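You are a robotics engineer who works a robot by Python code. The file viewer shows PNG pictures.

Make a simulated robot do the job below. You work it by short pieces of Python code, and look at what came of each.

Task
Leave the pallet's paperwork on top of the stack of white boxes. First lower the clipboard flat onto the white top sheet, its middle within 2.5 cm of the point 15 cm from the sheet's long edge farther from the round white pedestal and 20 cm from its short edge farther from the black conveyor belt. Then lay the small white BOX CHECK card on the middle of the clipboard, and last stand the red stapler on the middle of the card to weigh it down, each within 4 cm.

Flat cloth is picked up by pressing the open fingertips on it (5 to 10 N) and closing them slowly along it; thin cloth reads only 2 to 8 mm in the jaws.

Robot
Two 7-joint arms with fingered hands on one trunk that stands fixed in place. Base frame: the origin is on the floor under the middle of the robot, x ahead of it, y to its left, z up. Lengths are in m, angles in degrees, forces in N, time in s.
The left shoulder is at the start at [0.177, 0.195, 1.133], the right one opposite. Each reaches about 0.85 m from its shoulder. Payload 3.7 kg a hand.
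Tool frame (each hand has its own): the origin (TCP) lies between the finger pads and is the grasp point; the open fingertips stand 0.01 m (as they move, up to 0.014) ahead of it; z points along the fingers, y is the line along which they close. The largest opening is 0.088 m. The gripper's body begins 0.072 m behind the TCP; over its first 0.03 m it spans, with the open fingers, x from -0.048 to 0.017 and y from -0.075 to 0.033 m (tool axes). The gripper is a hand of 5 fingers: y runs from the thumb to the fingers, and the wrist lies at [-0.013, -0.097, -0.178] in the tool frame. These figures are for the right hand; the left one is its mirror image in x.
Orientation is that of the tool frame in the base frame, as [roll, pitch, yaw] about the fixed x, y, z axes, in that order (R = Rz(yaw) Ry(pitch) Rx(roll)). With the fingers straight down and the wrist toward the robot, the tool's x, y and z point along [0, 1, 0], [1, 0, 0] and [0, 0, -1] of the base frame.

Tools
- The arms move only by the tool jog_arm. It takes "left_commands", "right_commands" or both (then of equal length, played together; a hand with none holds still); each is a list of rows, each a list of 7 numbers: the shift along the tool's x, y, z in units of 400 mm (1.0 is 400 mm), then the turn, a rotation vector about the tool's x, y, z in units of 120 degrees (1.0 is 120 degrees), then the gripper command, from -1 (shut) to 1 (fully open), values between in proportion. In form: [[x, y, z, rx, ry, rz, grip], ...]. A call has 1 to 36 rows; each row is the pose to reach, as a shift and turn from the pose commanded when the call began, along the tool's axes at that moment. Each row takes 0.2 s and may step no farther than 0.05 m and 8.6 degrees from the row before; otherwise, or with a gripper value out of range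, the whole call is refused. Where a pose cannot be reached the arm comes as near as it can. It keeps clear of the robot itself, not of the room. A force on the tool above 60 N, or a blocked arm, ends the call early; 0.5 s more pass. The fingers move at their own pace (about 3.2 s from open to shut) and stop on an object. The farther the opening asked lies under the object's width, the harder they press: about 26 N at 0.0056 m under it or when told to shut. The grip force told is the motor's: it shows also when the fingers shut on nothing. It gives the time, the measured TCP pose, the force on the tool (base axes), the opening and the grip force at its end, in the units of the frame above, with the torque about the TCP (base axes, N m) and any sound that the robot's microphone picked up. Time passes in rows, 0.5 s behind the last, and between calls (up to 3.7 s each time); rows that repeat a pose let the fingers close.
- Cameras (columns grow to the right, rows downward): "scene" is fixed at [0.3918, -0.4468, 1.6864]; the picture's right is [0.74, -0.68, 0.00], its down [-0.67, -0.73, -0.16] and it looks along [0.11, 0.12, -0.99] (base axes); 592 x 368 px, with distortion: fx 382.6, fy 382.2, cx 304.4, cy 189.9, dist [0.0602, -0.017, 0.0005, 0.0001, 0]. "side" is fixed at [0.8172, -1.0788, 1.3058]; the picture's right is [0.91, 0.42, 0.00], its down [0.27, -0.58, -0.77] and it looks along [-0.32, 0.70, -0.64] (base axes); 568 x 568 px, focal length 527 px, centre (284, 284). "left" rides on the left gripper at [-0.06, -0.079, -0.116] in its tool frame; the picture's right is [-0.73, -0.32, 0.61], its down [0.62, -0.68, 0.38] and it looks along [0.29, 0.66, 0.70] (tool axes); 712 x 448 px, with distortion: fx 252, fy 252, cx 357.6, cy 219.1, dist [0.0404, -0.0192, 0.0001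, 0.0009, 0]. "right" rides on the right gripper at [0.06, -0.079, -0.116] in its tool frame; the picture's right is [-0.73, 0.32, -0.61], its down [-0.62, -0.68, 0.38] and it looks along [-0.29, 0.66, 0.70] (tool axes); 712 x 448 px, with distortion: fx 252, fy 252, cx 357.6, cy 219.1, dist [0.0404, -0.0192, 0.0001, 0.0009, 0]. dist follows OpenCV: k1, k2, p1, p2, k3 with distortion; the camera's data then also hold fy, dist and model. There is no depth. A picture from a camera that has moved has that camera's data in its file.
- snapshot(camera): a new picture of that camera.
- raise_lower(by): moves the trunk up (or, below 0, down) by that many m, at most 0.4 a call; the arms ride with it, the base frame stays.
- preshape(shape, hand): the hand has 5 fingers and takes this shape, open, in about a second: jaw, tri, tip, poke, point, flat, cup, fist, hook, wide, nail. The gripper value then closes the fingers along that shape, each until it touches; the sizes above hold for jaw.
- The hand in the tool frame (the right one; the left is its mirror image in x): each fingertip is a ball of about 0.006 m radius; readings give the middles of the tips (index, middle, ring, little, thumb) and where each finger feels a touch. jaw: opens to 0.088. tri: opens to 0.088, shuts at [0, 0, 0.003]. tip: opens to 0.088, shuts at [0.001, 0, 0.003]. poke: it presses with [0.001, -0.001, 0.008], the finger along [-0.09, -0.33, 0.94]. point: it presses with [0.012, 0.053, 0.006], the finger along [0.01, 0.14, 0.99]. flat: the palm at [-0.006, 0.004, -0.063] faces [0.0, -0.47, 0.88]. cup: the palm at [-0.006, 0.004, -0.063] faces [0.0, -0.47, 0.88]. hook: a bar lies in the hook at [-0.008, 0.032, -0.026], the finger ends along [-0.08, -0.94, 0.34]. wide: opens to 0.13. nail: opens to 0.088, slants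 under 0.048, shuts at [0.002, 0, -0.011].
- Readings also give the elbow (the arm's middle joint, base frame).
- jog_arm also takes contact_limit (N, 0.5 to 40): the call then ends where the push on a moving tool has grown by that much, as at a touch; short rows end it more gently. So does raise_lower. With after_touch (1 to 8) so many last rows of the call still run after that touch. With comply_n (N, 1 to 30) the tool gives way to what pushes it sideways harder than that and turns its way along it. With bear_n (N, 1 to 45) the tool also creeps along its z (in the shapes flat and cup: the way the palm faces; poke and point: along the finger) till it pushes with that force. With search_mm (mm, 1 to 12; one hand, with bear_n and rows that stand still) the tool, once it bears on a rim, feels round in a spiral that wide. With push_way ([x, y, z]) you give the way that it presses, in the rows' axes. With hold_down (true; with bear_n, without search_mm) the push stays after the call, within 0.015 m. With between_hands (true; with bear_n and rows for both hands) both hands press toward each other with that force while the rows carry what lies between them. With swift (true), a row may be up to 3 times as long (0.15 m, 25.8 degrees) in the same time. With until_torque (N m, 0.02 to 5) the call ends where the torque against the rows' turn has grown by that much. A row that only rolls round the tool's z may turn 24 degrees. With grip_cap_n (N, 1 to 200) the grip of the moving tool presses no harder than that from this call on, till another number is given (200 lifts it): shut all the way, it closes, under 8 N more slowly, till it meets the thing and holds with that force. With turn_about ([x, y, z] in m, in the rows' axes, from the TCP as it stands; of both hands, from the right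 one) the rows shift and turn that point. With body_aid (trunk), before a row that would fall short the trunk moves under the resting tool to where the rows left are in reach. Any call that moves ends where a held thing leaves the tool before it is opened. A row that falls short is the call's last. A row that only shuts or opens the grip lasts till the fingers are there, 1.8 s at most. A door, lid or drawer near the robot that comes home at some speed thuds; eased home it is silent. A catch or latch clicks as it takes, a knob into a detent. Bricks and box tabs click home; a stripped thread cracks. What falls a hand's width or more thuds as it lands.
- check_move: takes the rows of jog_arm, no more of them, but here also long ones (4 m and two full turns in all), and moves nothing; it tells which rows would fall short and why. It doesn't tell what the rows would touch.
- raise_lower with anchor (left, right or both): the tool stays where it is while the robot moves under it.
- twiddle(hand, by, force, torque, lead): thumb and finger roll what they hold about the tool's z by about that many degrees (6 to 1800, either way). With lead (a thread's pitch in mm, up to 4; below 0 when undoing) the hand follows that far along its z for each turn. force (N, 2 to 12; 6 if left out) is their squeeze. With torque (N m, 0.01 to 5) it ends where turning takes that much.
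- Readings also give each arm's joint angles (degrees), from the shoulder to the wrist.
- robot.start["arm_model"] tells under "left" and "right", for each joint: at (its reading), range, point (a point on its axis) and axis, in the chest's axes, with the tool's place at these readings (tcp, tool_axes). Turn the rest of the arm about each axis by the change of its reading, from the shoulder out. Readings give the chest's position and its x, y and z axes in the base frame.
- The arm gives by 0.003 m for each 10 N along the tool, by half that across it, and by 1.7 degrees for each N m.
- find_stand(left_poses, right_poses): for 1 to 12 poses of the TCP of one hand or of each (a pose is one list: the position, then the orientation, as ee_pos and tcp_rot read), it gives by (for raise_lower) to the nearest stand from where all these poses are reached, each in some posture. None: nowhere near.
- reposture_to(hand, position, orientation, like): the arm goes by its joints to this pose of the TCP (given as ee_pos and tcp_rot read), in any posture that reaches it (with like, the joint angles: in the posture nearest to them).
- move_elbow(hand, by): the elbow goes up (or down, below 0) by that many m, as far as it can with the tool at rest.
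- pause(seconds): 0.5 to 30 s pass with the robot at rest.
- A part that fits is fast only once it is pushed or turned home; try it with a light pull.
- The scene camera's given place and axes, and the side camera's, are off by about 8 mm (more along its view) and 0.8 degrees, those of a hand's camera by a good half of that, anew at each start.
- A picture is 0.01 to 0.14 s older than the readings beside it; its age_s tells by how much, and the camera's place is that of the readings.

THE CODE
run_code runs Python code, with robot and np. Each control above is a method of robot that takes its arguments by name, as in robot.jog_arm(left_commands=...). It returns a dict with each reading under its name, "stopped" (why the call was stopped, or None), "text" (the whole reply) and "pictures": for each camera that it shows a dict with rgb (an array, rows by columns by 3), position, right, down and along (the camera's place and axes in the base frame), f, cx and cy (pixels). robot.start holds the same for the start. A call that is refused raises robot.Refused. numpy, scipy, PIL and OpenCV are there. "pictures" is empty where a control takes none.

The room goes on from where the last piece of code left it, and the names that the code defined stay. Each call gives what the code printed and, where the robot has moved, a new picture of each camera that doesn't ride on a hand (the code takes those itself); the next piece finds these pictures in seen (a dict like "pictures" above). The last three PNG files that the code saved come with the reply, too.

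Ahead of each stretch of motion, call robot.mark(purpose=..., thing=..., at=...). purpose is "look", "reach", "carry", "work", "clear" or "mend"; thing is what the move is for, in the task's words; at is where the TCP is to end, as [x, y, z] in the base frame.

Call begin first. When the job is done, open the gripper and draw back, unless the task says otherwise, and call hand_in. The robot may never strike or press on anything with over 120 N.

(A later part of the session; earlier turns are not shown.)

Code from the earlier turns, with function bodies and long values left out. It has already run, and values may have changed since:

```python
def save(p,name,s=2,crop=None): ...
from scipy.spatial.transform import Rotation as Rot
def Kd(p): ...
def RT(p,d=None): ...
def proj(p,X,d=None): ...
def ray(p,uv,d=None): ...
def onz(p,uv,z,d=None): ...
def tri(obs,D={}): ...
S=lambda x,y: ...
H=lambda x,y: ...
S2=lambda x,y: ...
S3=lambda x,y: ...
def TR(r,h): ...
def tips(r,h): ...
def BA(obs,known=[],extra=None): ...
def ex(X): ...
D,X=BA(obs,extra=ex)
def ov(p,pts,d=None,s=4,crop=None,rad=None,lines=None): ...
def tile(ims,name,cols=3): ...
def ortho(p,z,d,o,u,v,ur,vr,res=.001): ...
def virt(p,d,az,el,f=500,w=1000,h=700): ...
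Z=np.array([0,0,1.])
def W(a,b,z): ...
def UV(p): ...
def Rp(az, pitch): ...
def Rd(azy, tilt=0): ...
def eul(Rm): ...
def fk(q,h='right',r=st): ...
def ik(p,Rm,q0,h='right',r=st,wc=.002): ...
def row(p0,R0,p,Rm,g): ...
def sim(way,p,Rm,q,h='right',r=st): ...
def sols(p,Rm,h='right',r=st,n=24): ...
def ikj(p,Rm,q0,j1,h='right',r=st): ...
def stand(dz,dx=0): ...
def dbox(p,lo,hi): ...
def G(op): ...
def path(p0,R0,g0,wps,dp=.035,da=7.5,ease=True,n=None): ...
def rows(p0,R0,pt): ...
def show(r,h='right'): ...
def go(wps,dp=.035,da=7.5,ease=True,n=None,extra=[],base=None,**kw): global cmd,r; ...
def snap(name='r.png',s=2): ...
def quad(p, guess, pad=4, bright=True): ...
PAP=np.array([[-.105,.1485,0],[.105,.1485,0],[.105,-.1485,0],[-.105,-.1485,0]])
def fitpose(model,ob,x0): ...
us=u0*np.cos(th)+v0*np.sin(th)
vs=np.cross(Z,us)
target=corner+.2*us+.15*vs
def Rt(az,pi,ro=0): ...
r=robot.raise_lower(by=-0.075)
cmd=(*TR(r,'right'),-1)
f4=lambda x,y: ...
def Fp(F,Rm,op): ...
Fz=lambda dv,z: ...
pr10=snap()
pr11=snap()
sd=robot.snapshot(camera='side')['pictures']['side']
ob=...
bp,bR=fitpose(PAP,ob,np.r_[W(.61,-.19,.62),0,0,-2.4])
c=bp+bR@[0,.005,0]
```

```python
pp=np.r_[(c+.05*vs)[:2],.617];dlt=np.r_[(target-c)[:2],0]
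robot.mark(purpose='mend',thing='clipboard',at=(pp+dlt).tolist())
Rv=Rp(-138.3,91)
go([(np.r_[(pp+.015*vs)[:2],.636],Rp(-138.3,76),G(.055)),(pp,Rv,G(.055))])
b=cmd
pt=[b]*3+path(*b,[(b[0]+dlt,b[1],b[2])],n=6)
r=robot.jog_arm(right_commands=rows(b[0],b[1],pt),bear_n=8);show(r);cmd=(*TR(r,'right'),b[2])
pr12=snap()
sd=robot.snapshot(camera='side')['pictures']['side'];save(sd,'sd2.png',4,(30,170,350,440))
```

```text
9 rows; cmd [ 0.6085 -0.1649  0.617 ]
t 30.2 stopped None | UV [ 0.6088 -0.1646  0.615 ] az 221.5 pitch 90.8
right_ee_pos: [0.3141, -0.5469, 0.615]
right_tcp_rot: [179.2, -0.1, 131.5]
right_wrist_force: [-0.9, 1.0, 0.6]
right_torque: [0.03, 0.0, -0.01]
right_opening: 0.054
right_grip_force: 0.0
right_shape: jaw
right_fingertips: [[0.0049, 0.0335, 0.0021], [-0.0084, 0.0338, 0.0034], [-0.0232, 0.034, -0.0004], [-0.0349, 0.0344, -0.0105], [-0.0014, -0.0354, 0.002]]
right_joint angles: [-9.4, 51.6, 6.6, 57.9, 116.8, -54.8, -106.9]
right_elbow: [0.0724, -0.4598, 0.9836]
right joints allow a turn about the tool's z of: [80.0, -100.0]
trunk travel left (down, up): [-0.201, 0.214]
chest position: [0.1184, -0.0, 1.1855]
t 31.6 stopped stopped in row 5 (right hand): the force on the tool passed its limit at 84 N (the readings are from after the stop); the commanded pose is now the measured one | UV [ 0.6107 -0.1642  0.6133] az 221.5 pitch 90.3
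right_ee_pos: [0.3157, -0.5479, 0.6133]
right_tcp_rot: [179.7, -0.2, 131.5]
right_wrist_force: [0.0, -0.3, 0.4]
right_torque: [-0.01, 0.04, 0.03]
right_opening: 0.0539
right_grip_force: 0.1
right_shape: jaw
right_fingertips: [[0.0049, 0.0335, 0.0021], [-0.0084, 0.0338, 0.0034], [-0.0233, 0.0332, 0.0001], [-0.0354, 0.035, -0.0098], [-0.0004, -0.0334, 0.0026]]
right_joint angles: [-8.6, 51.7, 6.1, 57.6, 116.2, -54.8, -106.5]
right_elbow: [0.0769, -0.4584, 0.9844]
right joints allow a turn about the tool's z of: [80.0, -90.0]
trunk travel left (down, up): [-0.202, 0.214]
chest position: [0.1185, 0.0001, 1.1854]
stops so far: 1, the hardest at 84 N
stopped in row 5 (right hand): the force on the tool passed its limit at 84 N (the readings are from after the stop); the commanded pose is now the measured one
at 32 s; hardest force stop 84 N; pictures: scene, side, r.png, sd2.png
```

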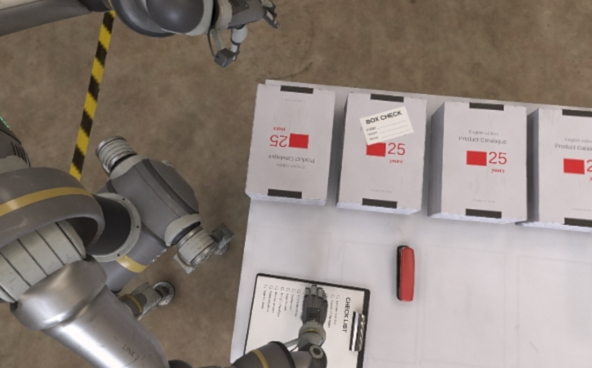

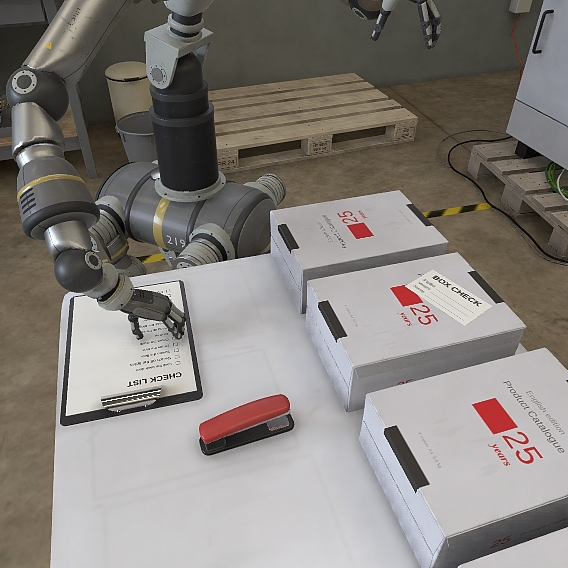

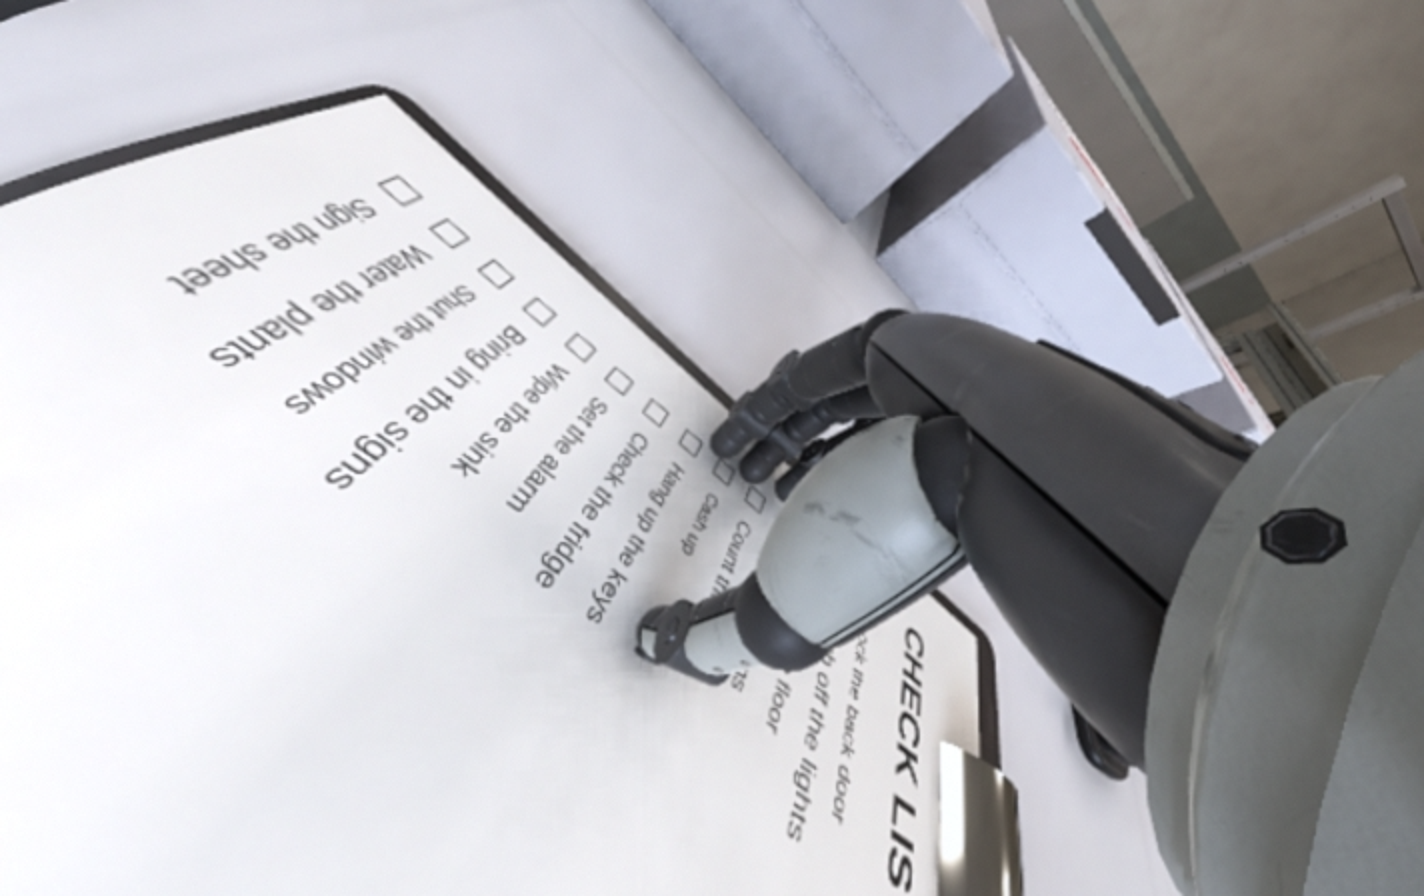

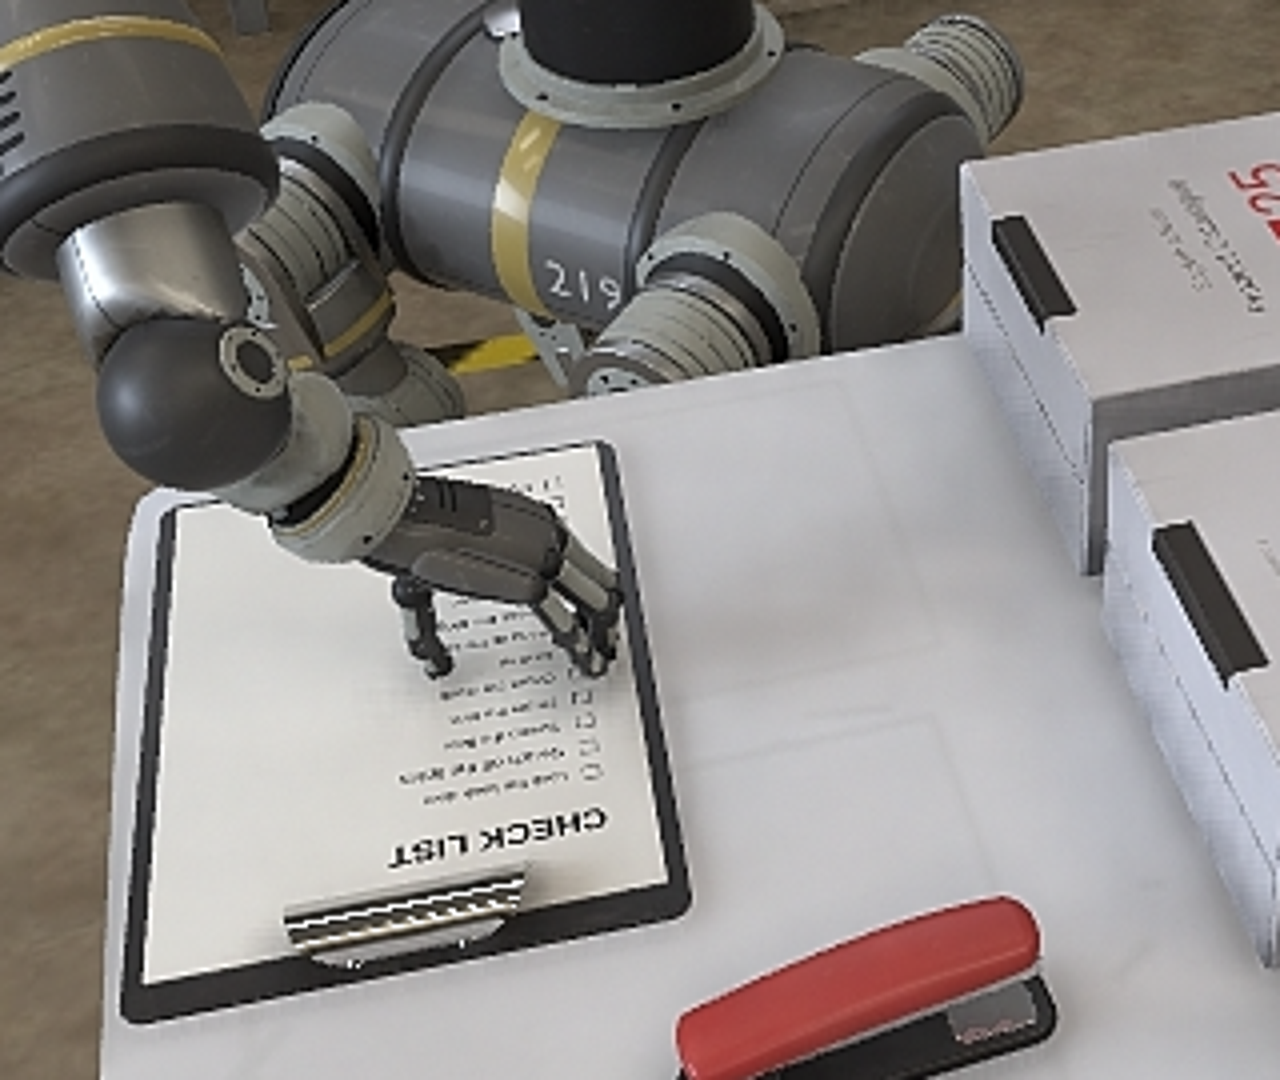

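```python
robot.mark(purpose='mend',thing='clipboard',at=(pp+dlt).tolist())
go([(cmd[0]-.004*Z,cmd[1],cmd[2])],n=8,ease=False,contact_limit=4)
```

```text
8 rows; cmd [ 0.6105 -0.1639  0.6131]
t 32.4 stopped stopped in row 1 (right hand): the force on the tool changed by as much as was asked; the commanded pose now lies on the row's line, as far along as the tool got | UV [ 0.6105 -0.1639  0.6131] az 221.4 pitch 90.7
right_ee_pos: [0.3158, -0.5476, 0.6131]
right_tcp_rot: [179.3, -0.1, 131.4]
right_wrist_force: [0.3, 0.1, -0.3]
right_torque: [0.0, -0.02, -0.02]
right_opening: 0.0543
right_grip_force: 0.0
right_shape: jaw
right_fingertips: [[0.0049, 0.0335, 0.0021], [-0.009, 0.0332, 0.0037], [-0.023, 0.0347, 0.0003], [-0.0354, 0.035, -0.0098], [0.0, -0.0333, 0.0022]]
right_joint angles: [-8.5, 51.5, 6.2, 57.3, 116.3, -55.0, -106.9]
right_elbow: [0.0748, -0.4577, 0.9831]
right joints allow a turn about the tool's z of: [80.0, -90.0]
trunk travel left (down, up): [-0.201, 0.214]
chest position: [0.1183, 0.0001, 1.1856]
stops so far: 1, the hardest at 84 N
stopped in row 1 (right hand): the force on the tool changed by as much as was asked; the commanded pose now lies on the row's line, as far along as the tool got
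at 33 s; pictures: scene, side
```

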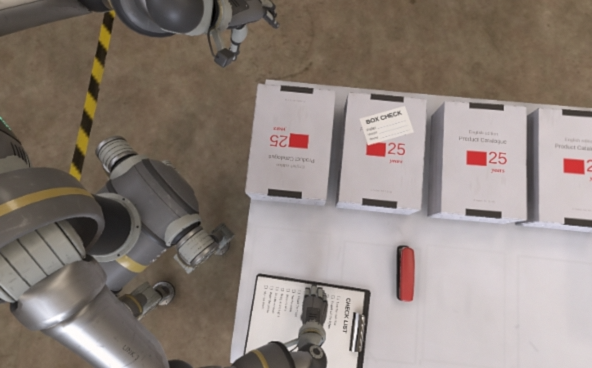

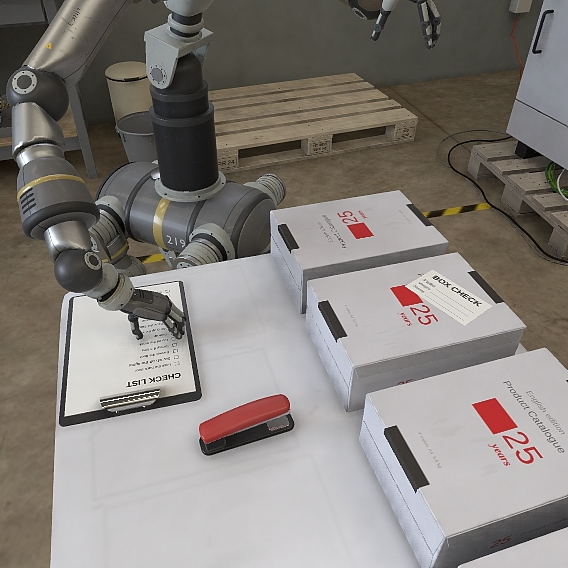

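```python
b=cmd;e=(b[0]-.001*Z,b[1],b[2])
go([e],n=2,ease=False)
pr13=snap()
```

```text
2 rows; cmd [ 0.6105 -0.1639  0.6121]
t 33.8 stopped None | UV [ 0.6112 -0.1633  0.613 ] az 221.4 pitch 90.6
right_ee_pos: [0.3167, -0.5477, 0.613]
right_tcp_rot: [179.4, -0.1, 131.4]
right_wrist_force: [-0.9, -0.8, 11.9]
right_torque: [-0.01, -0.07, -0.02]
right_opening: 0.0544
right_grip_force: 0.0
right_shape: jaw
right_fingertips: [[0.0049, 0.0335, 0.0021], [-0.0085, 0.0346, 0.0032], [-0.023, 0.0347, 0.0003], [-0.0354, 0.035, -0.0098], [0.0001, -0.0351, 0.0023]]
right_touch: [-, -, -, -, [0.0042, -0.0393, 0.0096]]
right_joint angles: [-8.1, 51.4, 6.0, 57.0, 116.1, -55.0, -106.9]
right_elbow: [0.0768, -0.4603, 0.9831]
right joints allow a turn about the tool's z of: [80.0, -90.0]
trunk travel left (down, up): [-0.201, 0.214]
chest position: [0.118, 0.0005, 1.1857]
stops so far: 1, the hardest at 84 N
at 34 s; pictures: scene, side, r.png
```

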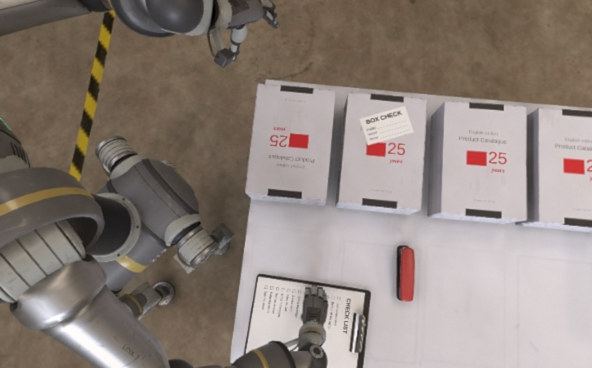

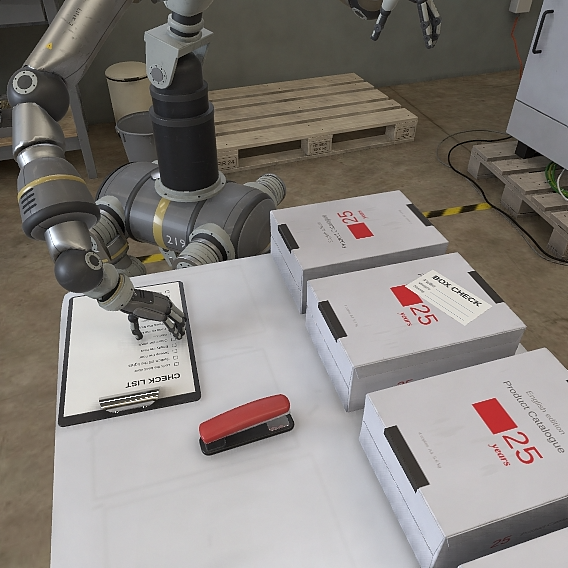

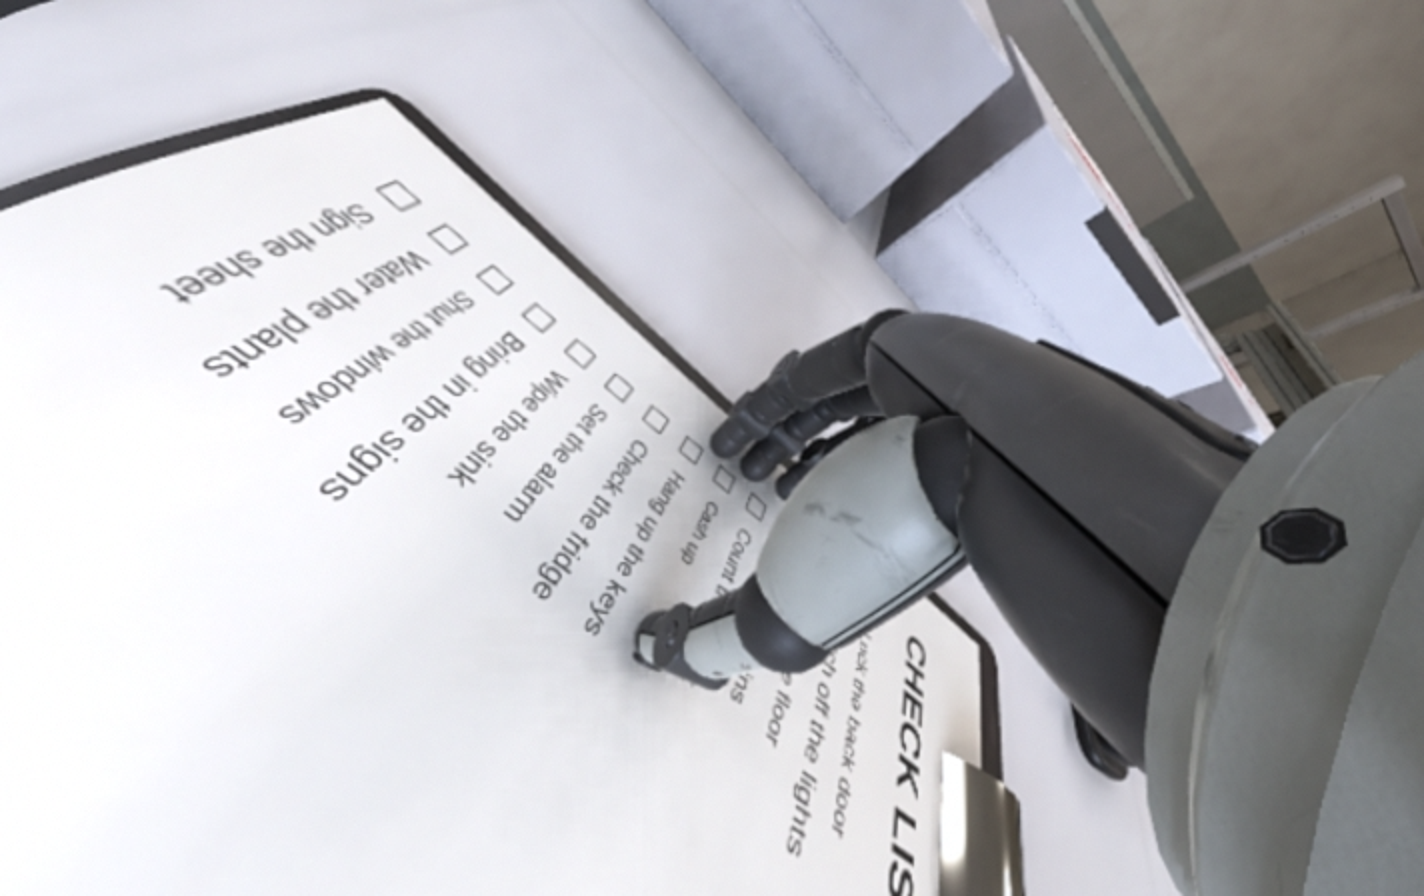

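```python
b=cmd;e=(b[0]+.024*vs+.004*us,b[1],b[2])
robot.mark(purpose='mend',thing='clipboard',at=e[0].tolist())
go([e],n=10,contact_limit=22)
pr14=snap()
sd=robot.snapshot(camera='side')['pictures']['side'];save(sd,'sd2.png',4,(30,170,350,440))
```

```text
10 rows; cmd [ 0.6142 -0.1486  0.6117]
t 36.2 stopped stopped in row 8 (right hand): the force on the tool changed by as much as was asked; the commanded pose now lies on the row's line, as far along as the tool got | UV [ 0.6142 -0.1486  0.6117] az 221.5 pitch 90.5
right_ee_pos: [0.3292, -0.5394, 0.6117]
right_tcp_rot: [179.5, -0.1, 131.5]
right_wrist_force: [0.4, -0.2, 2.2]
right_torque: [0.04, -0.05, 0.03]
right_opening: 0.0544
right_grip_force: 0.2
right_shape: jaw
right_fingertips: [[0.0049, 0.0335, 0.0021], [-0.0085, 0.0346, 0.0032], [-0.023, 0.0347, 0.0003], [-0.0354, 0.035, -0.0098], [0.0001, -0.0351, 0.0023]]
right_touch: [-, [-0.0092, 0.0336, 0.0103], -, -, -]
right_joint angles: [-7.0, 51.4, 4.9, 58.7, 114.8, -53.8, -104.4]
right_elbow: [0.0814, -0.4569, 0.982]
right joints allow a turn about the tool's z of: [50.0, -100.0]
trunk travel left (down, up): [-0.202, 0.214]
chest position: [0.1182, 0.0004, 1.1856]
stops so far: 1, the hardest at 84 N
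stopped in row 8 (right hand): the force on the tool changed by as much as was asked; the commanded pose now lies on the row's line, as far along as the tool got
at 37 s; pictures: scene, side, r.png, sd2.png
```

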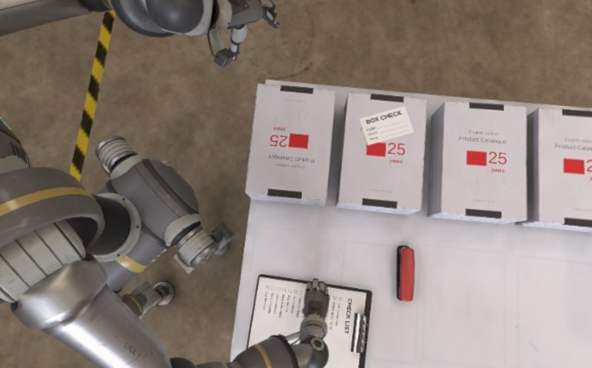

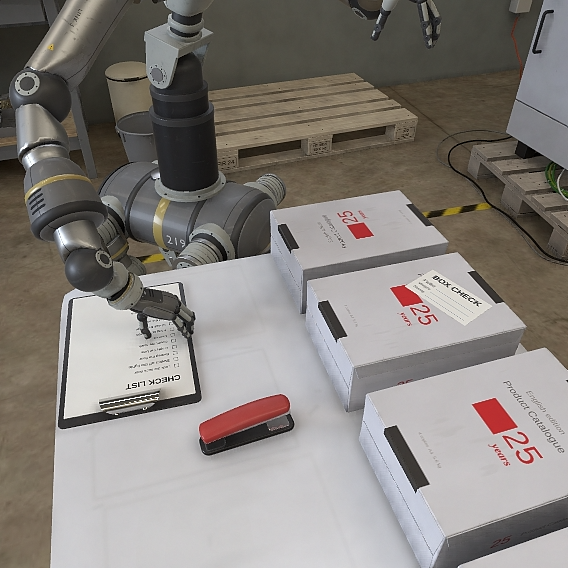

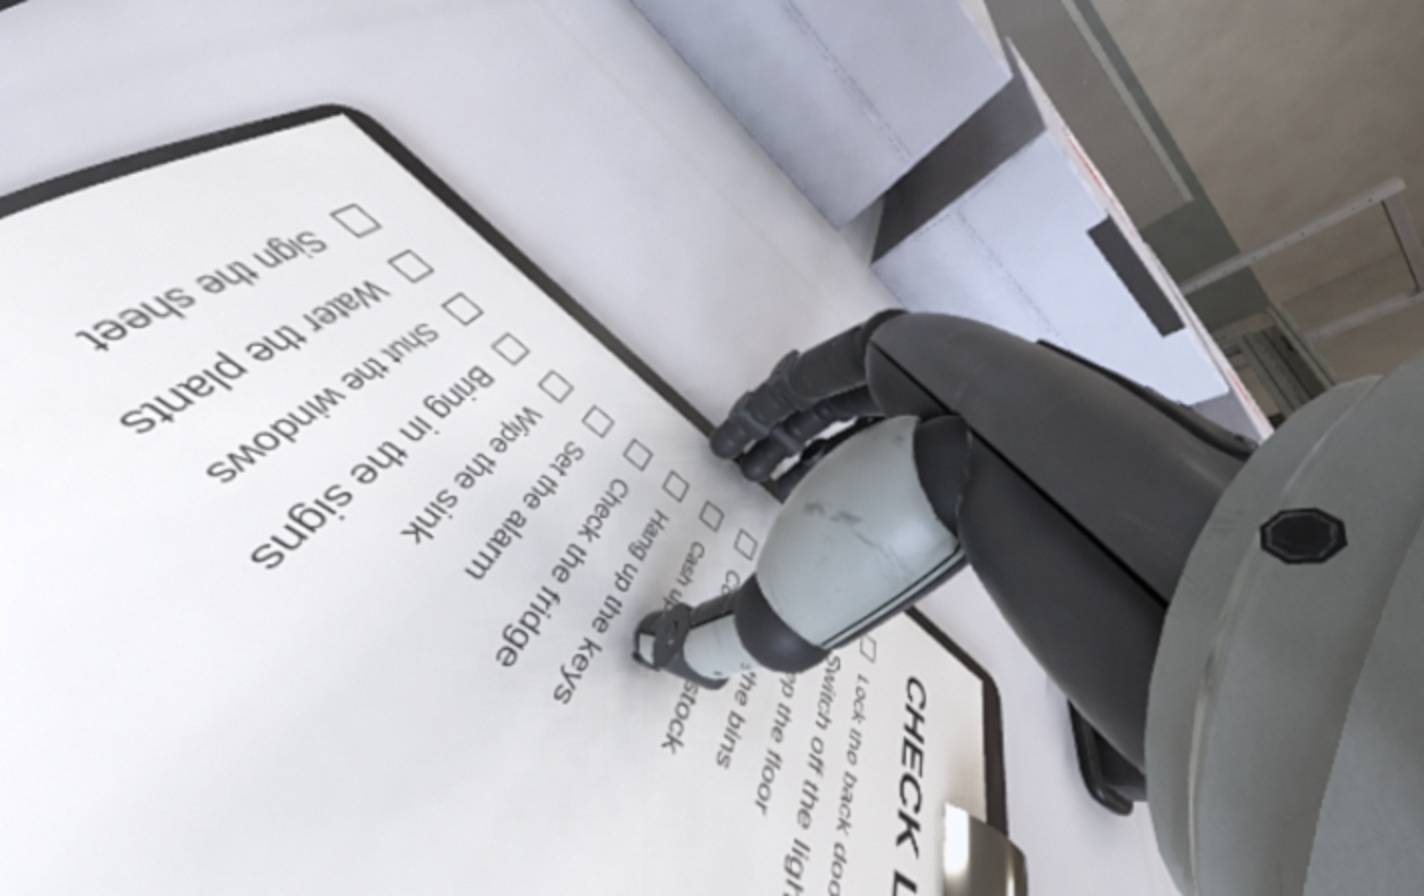

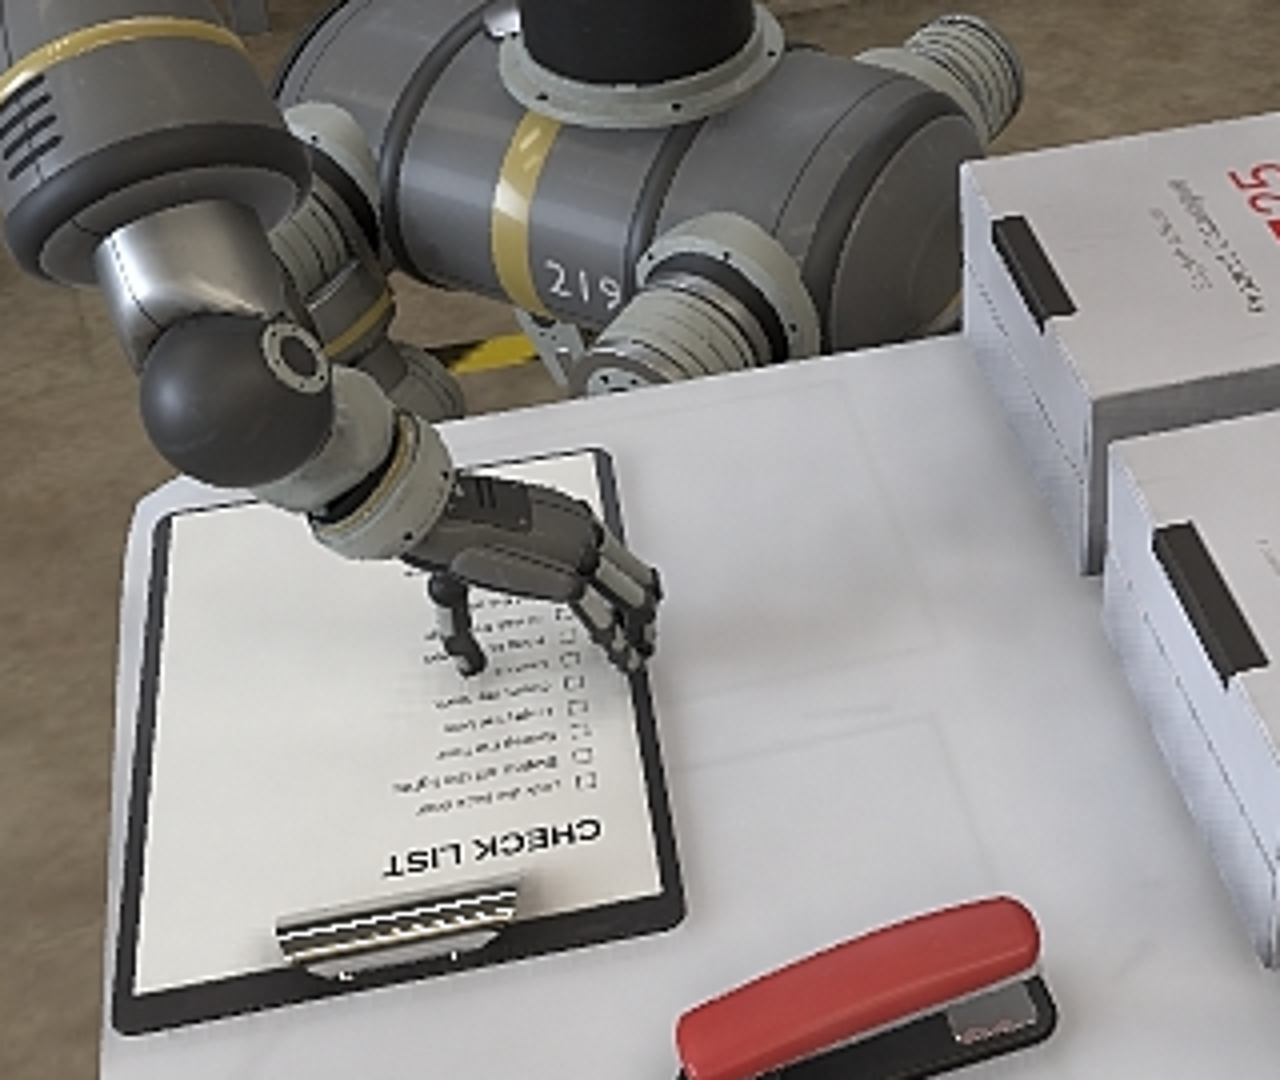

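```python
Ry=lambda a:Rot.from_euler('y',a,degrees=True).as_matrix()
mt=np.array([-.0087,.034,.0034])
M0=cmd[0]+cmd[1]@mt;print(UV(M0))
Rn=Rp(-138.3,74)@Ry(10)
g=cmd[2]
robot.mark(purpose='mend',thing='clipboard',at=(M0+.024*vs-Rn@mt).tolist())
Rh=Rp(-138.3,82)@Ry(5)
e=(M0-.003*vs-.001*Z-Rn@mt,Rn,g)
go([(M0-.002*vs+.002*Z-Rh@mt,Rh,g),e],n=7,extra=[e],contact_limit=15)
print([UV(t) for t in tips(r,'right')])
```

```text
[ 0.6249 -0.1152  0.6086]
8 rows; cmd [ 0.615  -0.149   0.6216]
t 38.9 stopped None | UV [ 0.6152 -0.1474  0.6221] az 218.7 pitch 73.9
right_ee_pos: [0.3308, -0.5392, 0.6221]
right_tcp_rot: [-163.9, -9.4, 128.7]
right_wrist_force: [-0.7, -0.7, 2.7]
right_torque: [0.06, -0.05, 0.0]
right_opening: 0.0533
right_grip_force: 0.0
right_shape: jaw
right_fingertips: [[0.0049, 0.0335, 0.0021], [-0.0082, 0.0319, 0.0031], [-0.023, 0.0332, 0.0005], [-0.0354, 0.035, -0.0098], [-0.0004, -0.0347, 0.0019]]
right_touch: [-, [-0.0126, 0.0322, 0.0104], [-0.0259, 0.0344, 0.0067], -, -]
right_joint angles: [0.1, 59.7, -9.7, 62.8, 101.5, -54.5, -77.5]
right_elbow: [0.1172, -0.481, 1.0048]
right joints allow a turn about the tool's z of: [30.0, -50.0]
trunk travel left (down, up): [-0.202, 0.214]
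chest position: [0.1181, 0.0005, 1.1856]
stops so far: 1, the hardest at 84 N
[array([ 0.612 , -0.1152,  0.6117]), array([ 0.6246, -0.1184,  0.6091]), array([ 0.6396, -0.1181,  0.6088]), array([ 0.6538, -0.1151,  0.616 ]), array([ 0.6131, -0.1812,  0.6297])]
at 39 s; pictures: scene, side
```

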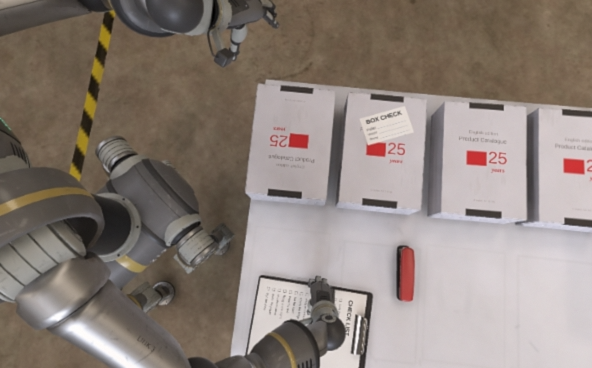

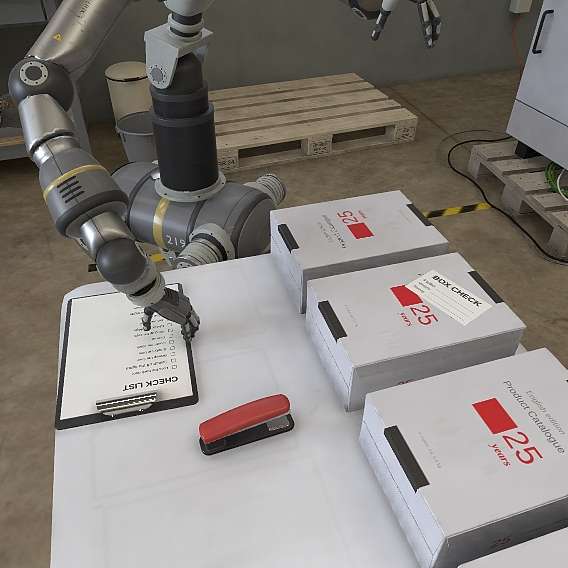

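```python
def board(sd,guess):
    qs=quad(sd,guess,3.)
    Y=np.array([onz(sd,q,.6035,D['side']) for q in qs]);ce=Y.mean(0);ey=(Y[0]+Y[1]-Y[2]-Y[3]);ey/=np.linalg.norm(ey)
    c=ce+.005*ey;print('sides',[round(np.linalg.norm(Y[i]-Y[i-1]),4) for i in range(4)],'off',round((c-target)@us,4),round((c-target)@vs,4),'az',np.degrees(np.arctan2(ey[1],ey[0])).round(1));return c,qs
c,qs=board(seen['side'],[(192,394),(61,419),(71,300),(177,285)])
dlt=np.r_[(target-c)[:2],0]+.001*vs
b=cmd
robot.mark(purpose='mend',thing='clipboard',at=(b[0]+dlt).tolist())
go([(b[0]+.08*dlt-.0008*Z,b[1],g),(b[0]+dlt-.0008*Z,b[1],g)],n=10,contact_limit=20)
sd=robot.snapshot(camera='side')['pictures']['side'];save(sd,'sd2.png',4,(30,170,350,440))
```

```text
sides [np.float64(0.2936), np.float64(0.2116), np.float64(0.2983), np.float64(0.2064)] off 0.0028 -0.0303 az -50.8
10 rows; cmd [ 0.6157 -0.1463  0.6224]
t 40.3 stopped stopped in row 4 (right hand): the force on the tool changed by as much as was asked; the commanded pose now lies on the row's line, as far along as the tool got | UV [ 0.6157 -0.1463  0.6224] az 218.7 pitch 74.1
right_ee_pos: [0.3319, -0.5388, 0.6224]
right_tcp_rot: [-164.1, -9.3, 128.7]
right_wrist_force: [1.0, -0.3, 0.8]
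right_torque: [-0.01, -0.03, -0.02]
right_opening: 0.0534
right_grip_force: 0.1
right_shape: jaw
right_fingertips: [[0.0049, 0.0335, 0.0021], [-0.0082, 0.0319, 0.0031], [-0.0228, 0.0338, -0.0001], [-0.0354, 0.035, -0.0098], [0.0013, -0.034, 0.0024]]
right_touch: [-, [-0.0122, 0.0312, 0.0091], -, -, -]
right_joint angles: [0.6, 59.5, -9.9, 62.6, 101.3, -54.7, -77.4]
right_elbow: [0.1177, -0.4768, 1.0071]
right joints allow a turn about the tool's z of: [30.0, -50.0]
trunk travel left (down, up): [-0.202, 0.214]
chest position: [0.1181, 0.0004, 1.1856]
stops so far: 1, the hardest at 84 N
stopped in row 4 (right hand): the force on the tool changed by as much as was asked; the commanded pose now lies on the row's line, as far along as the tool got
at 40 s; pictures: scene, side, sd2.png
```

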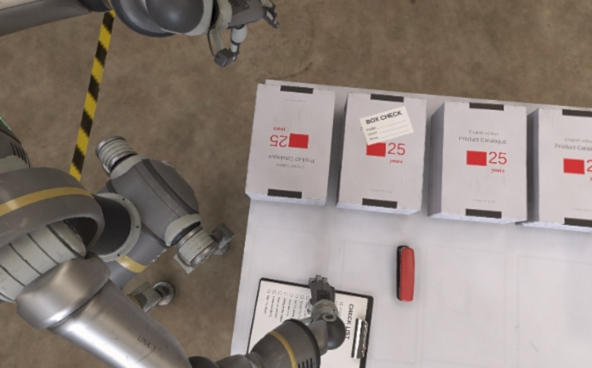

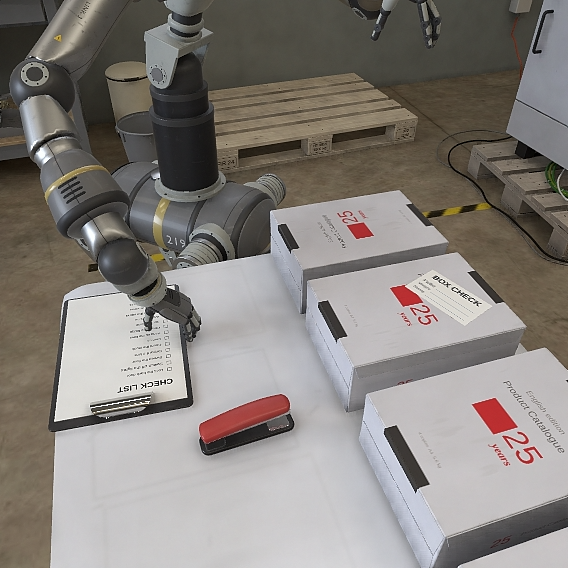

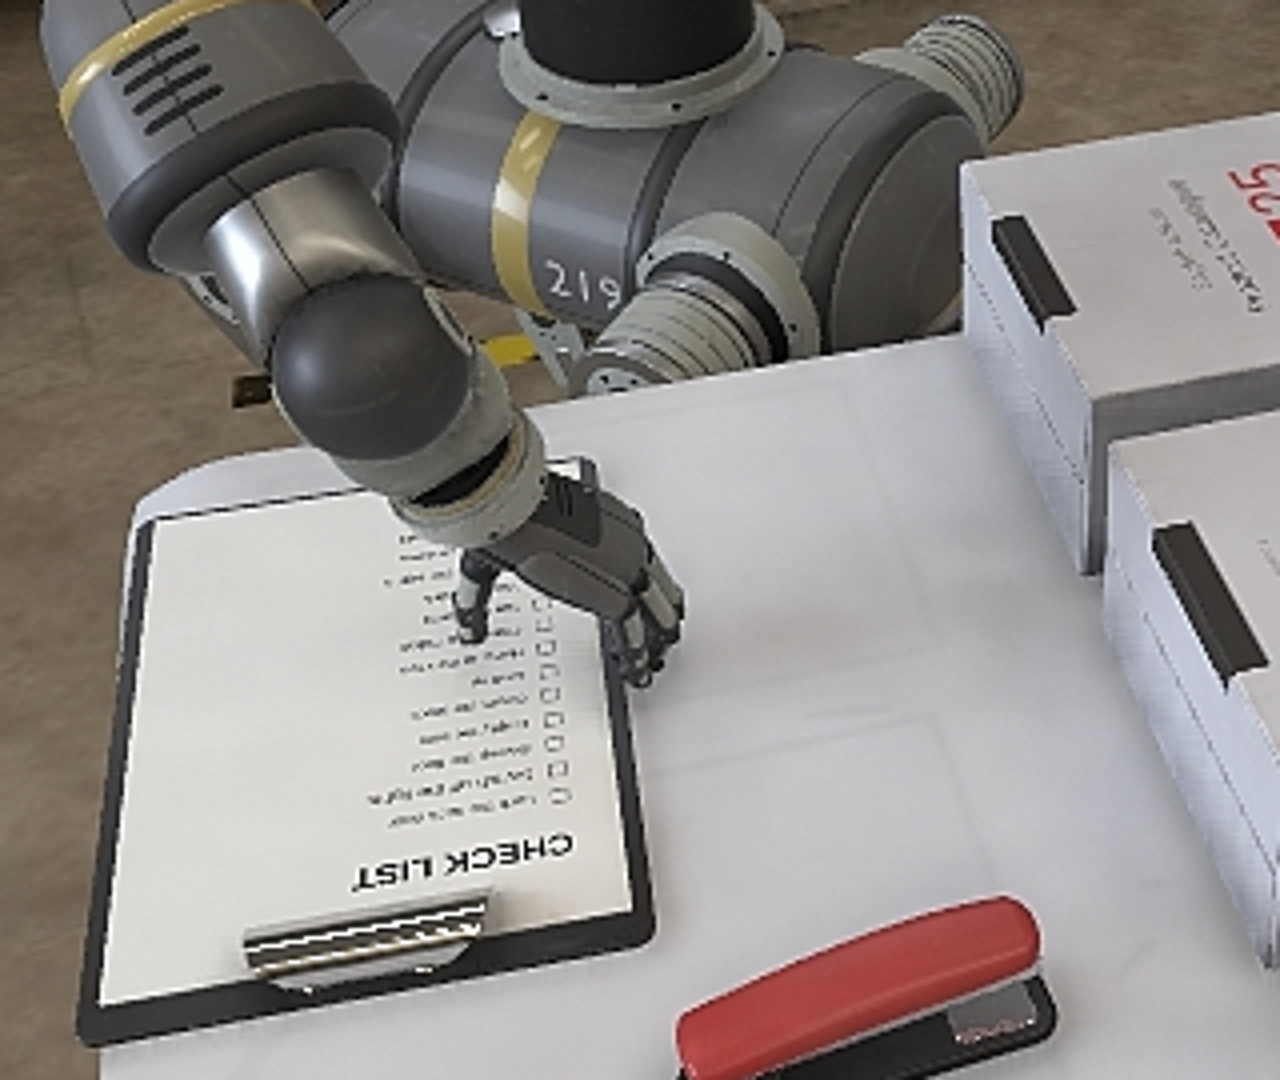

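```python
c,qs=board(sd,[f4(633,910),f4(99,1005),f4(154,521),f4(580,461)])
Rs=Rd(-49.3)
ps=np.r_[(c-(.114+.024)*vs)[:2],.6125]
wps=[(cmd[0]+.022*Z-.01*vs,Rp(-142,76)@Ry(8),g),(np.r_[(c-.04*vs)[:2],.665],Rp(-192,84)@Ry(2),G(.065)),(ps+.025*Z+.006*vs,Rd(-45),G(.07)),(ps,Rs,G(.07))]
pt=path(*cmd,wps);ck=robot.check_move(right_commands=rows(cmd[0],cmd[1],pt))['text'];print(ck)
if ck.startswith('every'):
    robot.mark(purpose='mend',thing='clipboard',at=ps.tolist())
    go(wps);pr15=snap();print([UV(t) for t in tips(r,'right')])
    sd=robot.snapshot(camera='side')['pictures']['side'];save(sd,'sd2.png',4,(0,170,320,440))
```

```text
sides [np.float64(0.2956), np.float64(0.2114), np.float64(0.298), np.float64(0.2096)] off 0.0043 -0.0371 az -51.6
every row is in reach
right fingertips at the last pose, as now bent (base frame): [[0.195, -0.711, 0.609], [0.185, -0.721, 0.609], [0.174, -0.73, 0.612], [0.166, -0.738, 0.622], [0.148, -0.663, 0.61]]
15 rows; cmd [ 0.6065 -0.3683  0.6125]
t 44.8 stopped None | UV [ 0.6073 -0.3678  0.6138] az 130.9 pitch 89.9
right_ee_pos: [0.1694, -0.6895, 0.6138]
right_tcp_rot: [-179.9, -0.2, 40.9]
right_wrist_force: [-0.9, 0.7, 1.5]
right_torque: [-0.02, -0.05, -0.03]
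right_opening: 0.0696
right_grip_force: 0.0
right_shape: jaw
right_fingertips: [[0.0056, 0.0412, 0.003], [-0.0093, 0.0414, 0.0033], [-0.023, 0.041, -0.0008], [-0.035, 0.0396, -0.0118], [-0.0004, -0.0418, 0.0025]]
right_touch: [[0.0084, 0.0452, 0.0099], -, -, -, -]
right_joint angles: [-33.8, 51.2, 10.4, 60.4, 118.1, -2.3, -30.4]
right_elbow: [-0.0001, -0.4593, 1.0307]
right joints allow a turn about the tool's z of: [20.0, -40.0]
trunk travel left (down, up): [-0.202, 0.214]
chest position: [0.1179, 0.0001, 1.1871]
stops so far: 1, the hardest at 84 N
[array([ 0.6488, -0.3651,  0.6107]), array([ 0.648 , -0.38  ,  0.6104]), array([ 0.6466, -0.3936,  0.6144]), array([ 0.6443, -0.4056,  0.6254]), array([ 0.5656, -0.3652,  0.6114])]
at 45 s; pictures: scene, side, r.png, sd2.png
```

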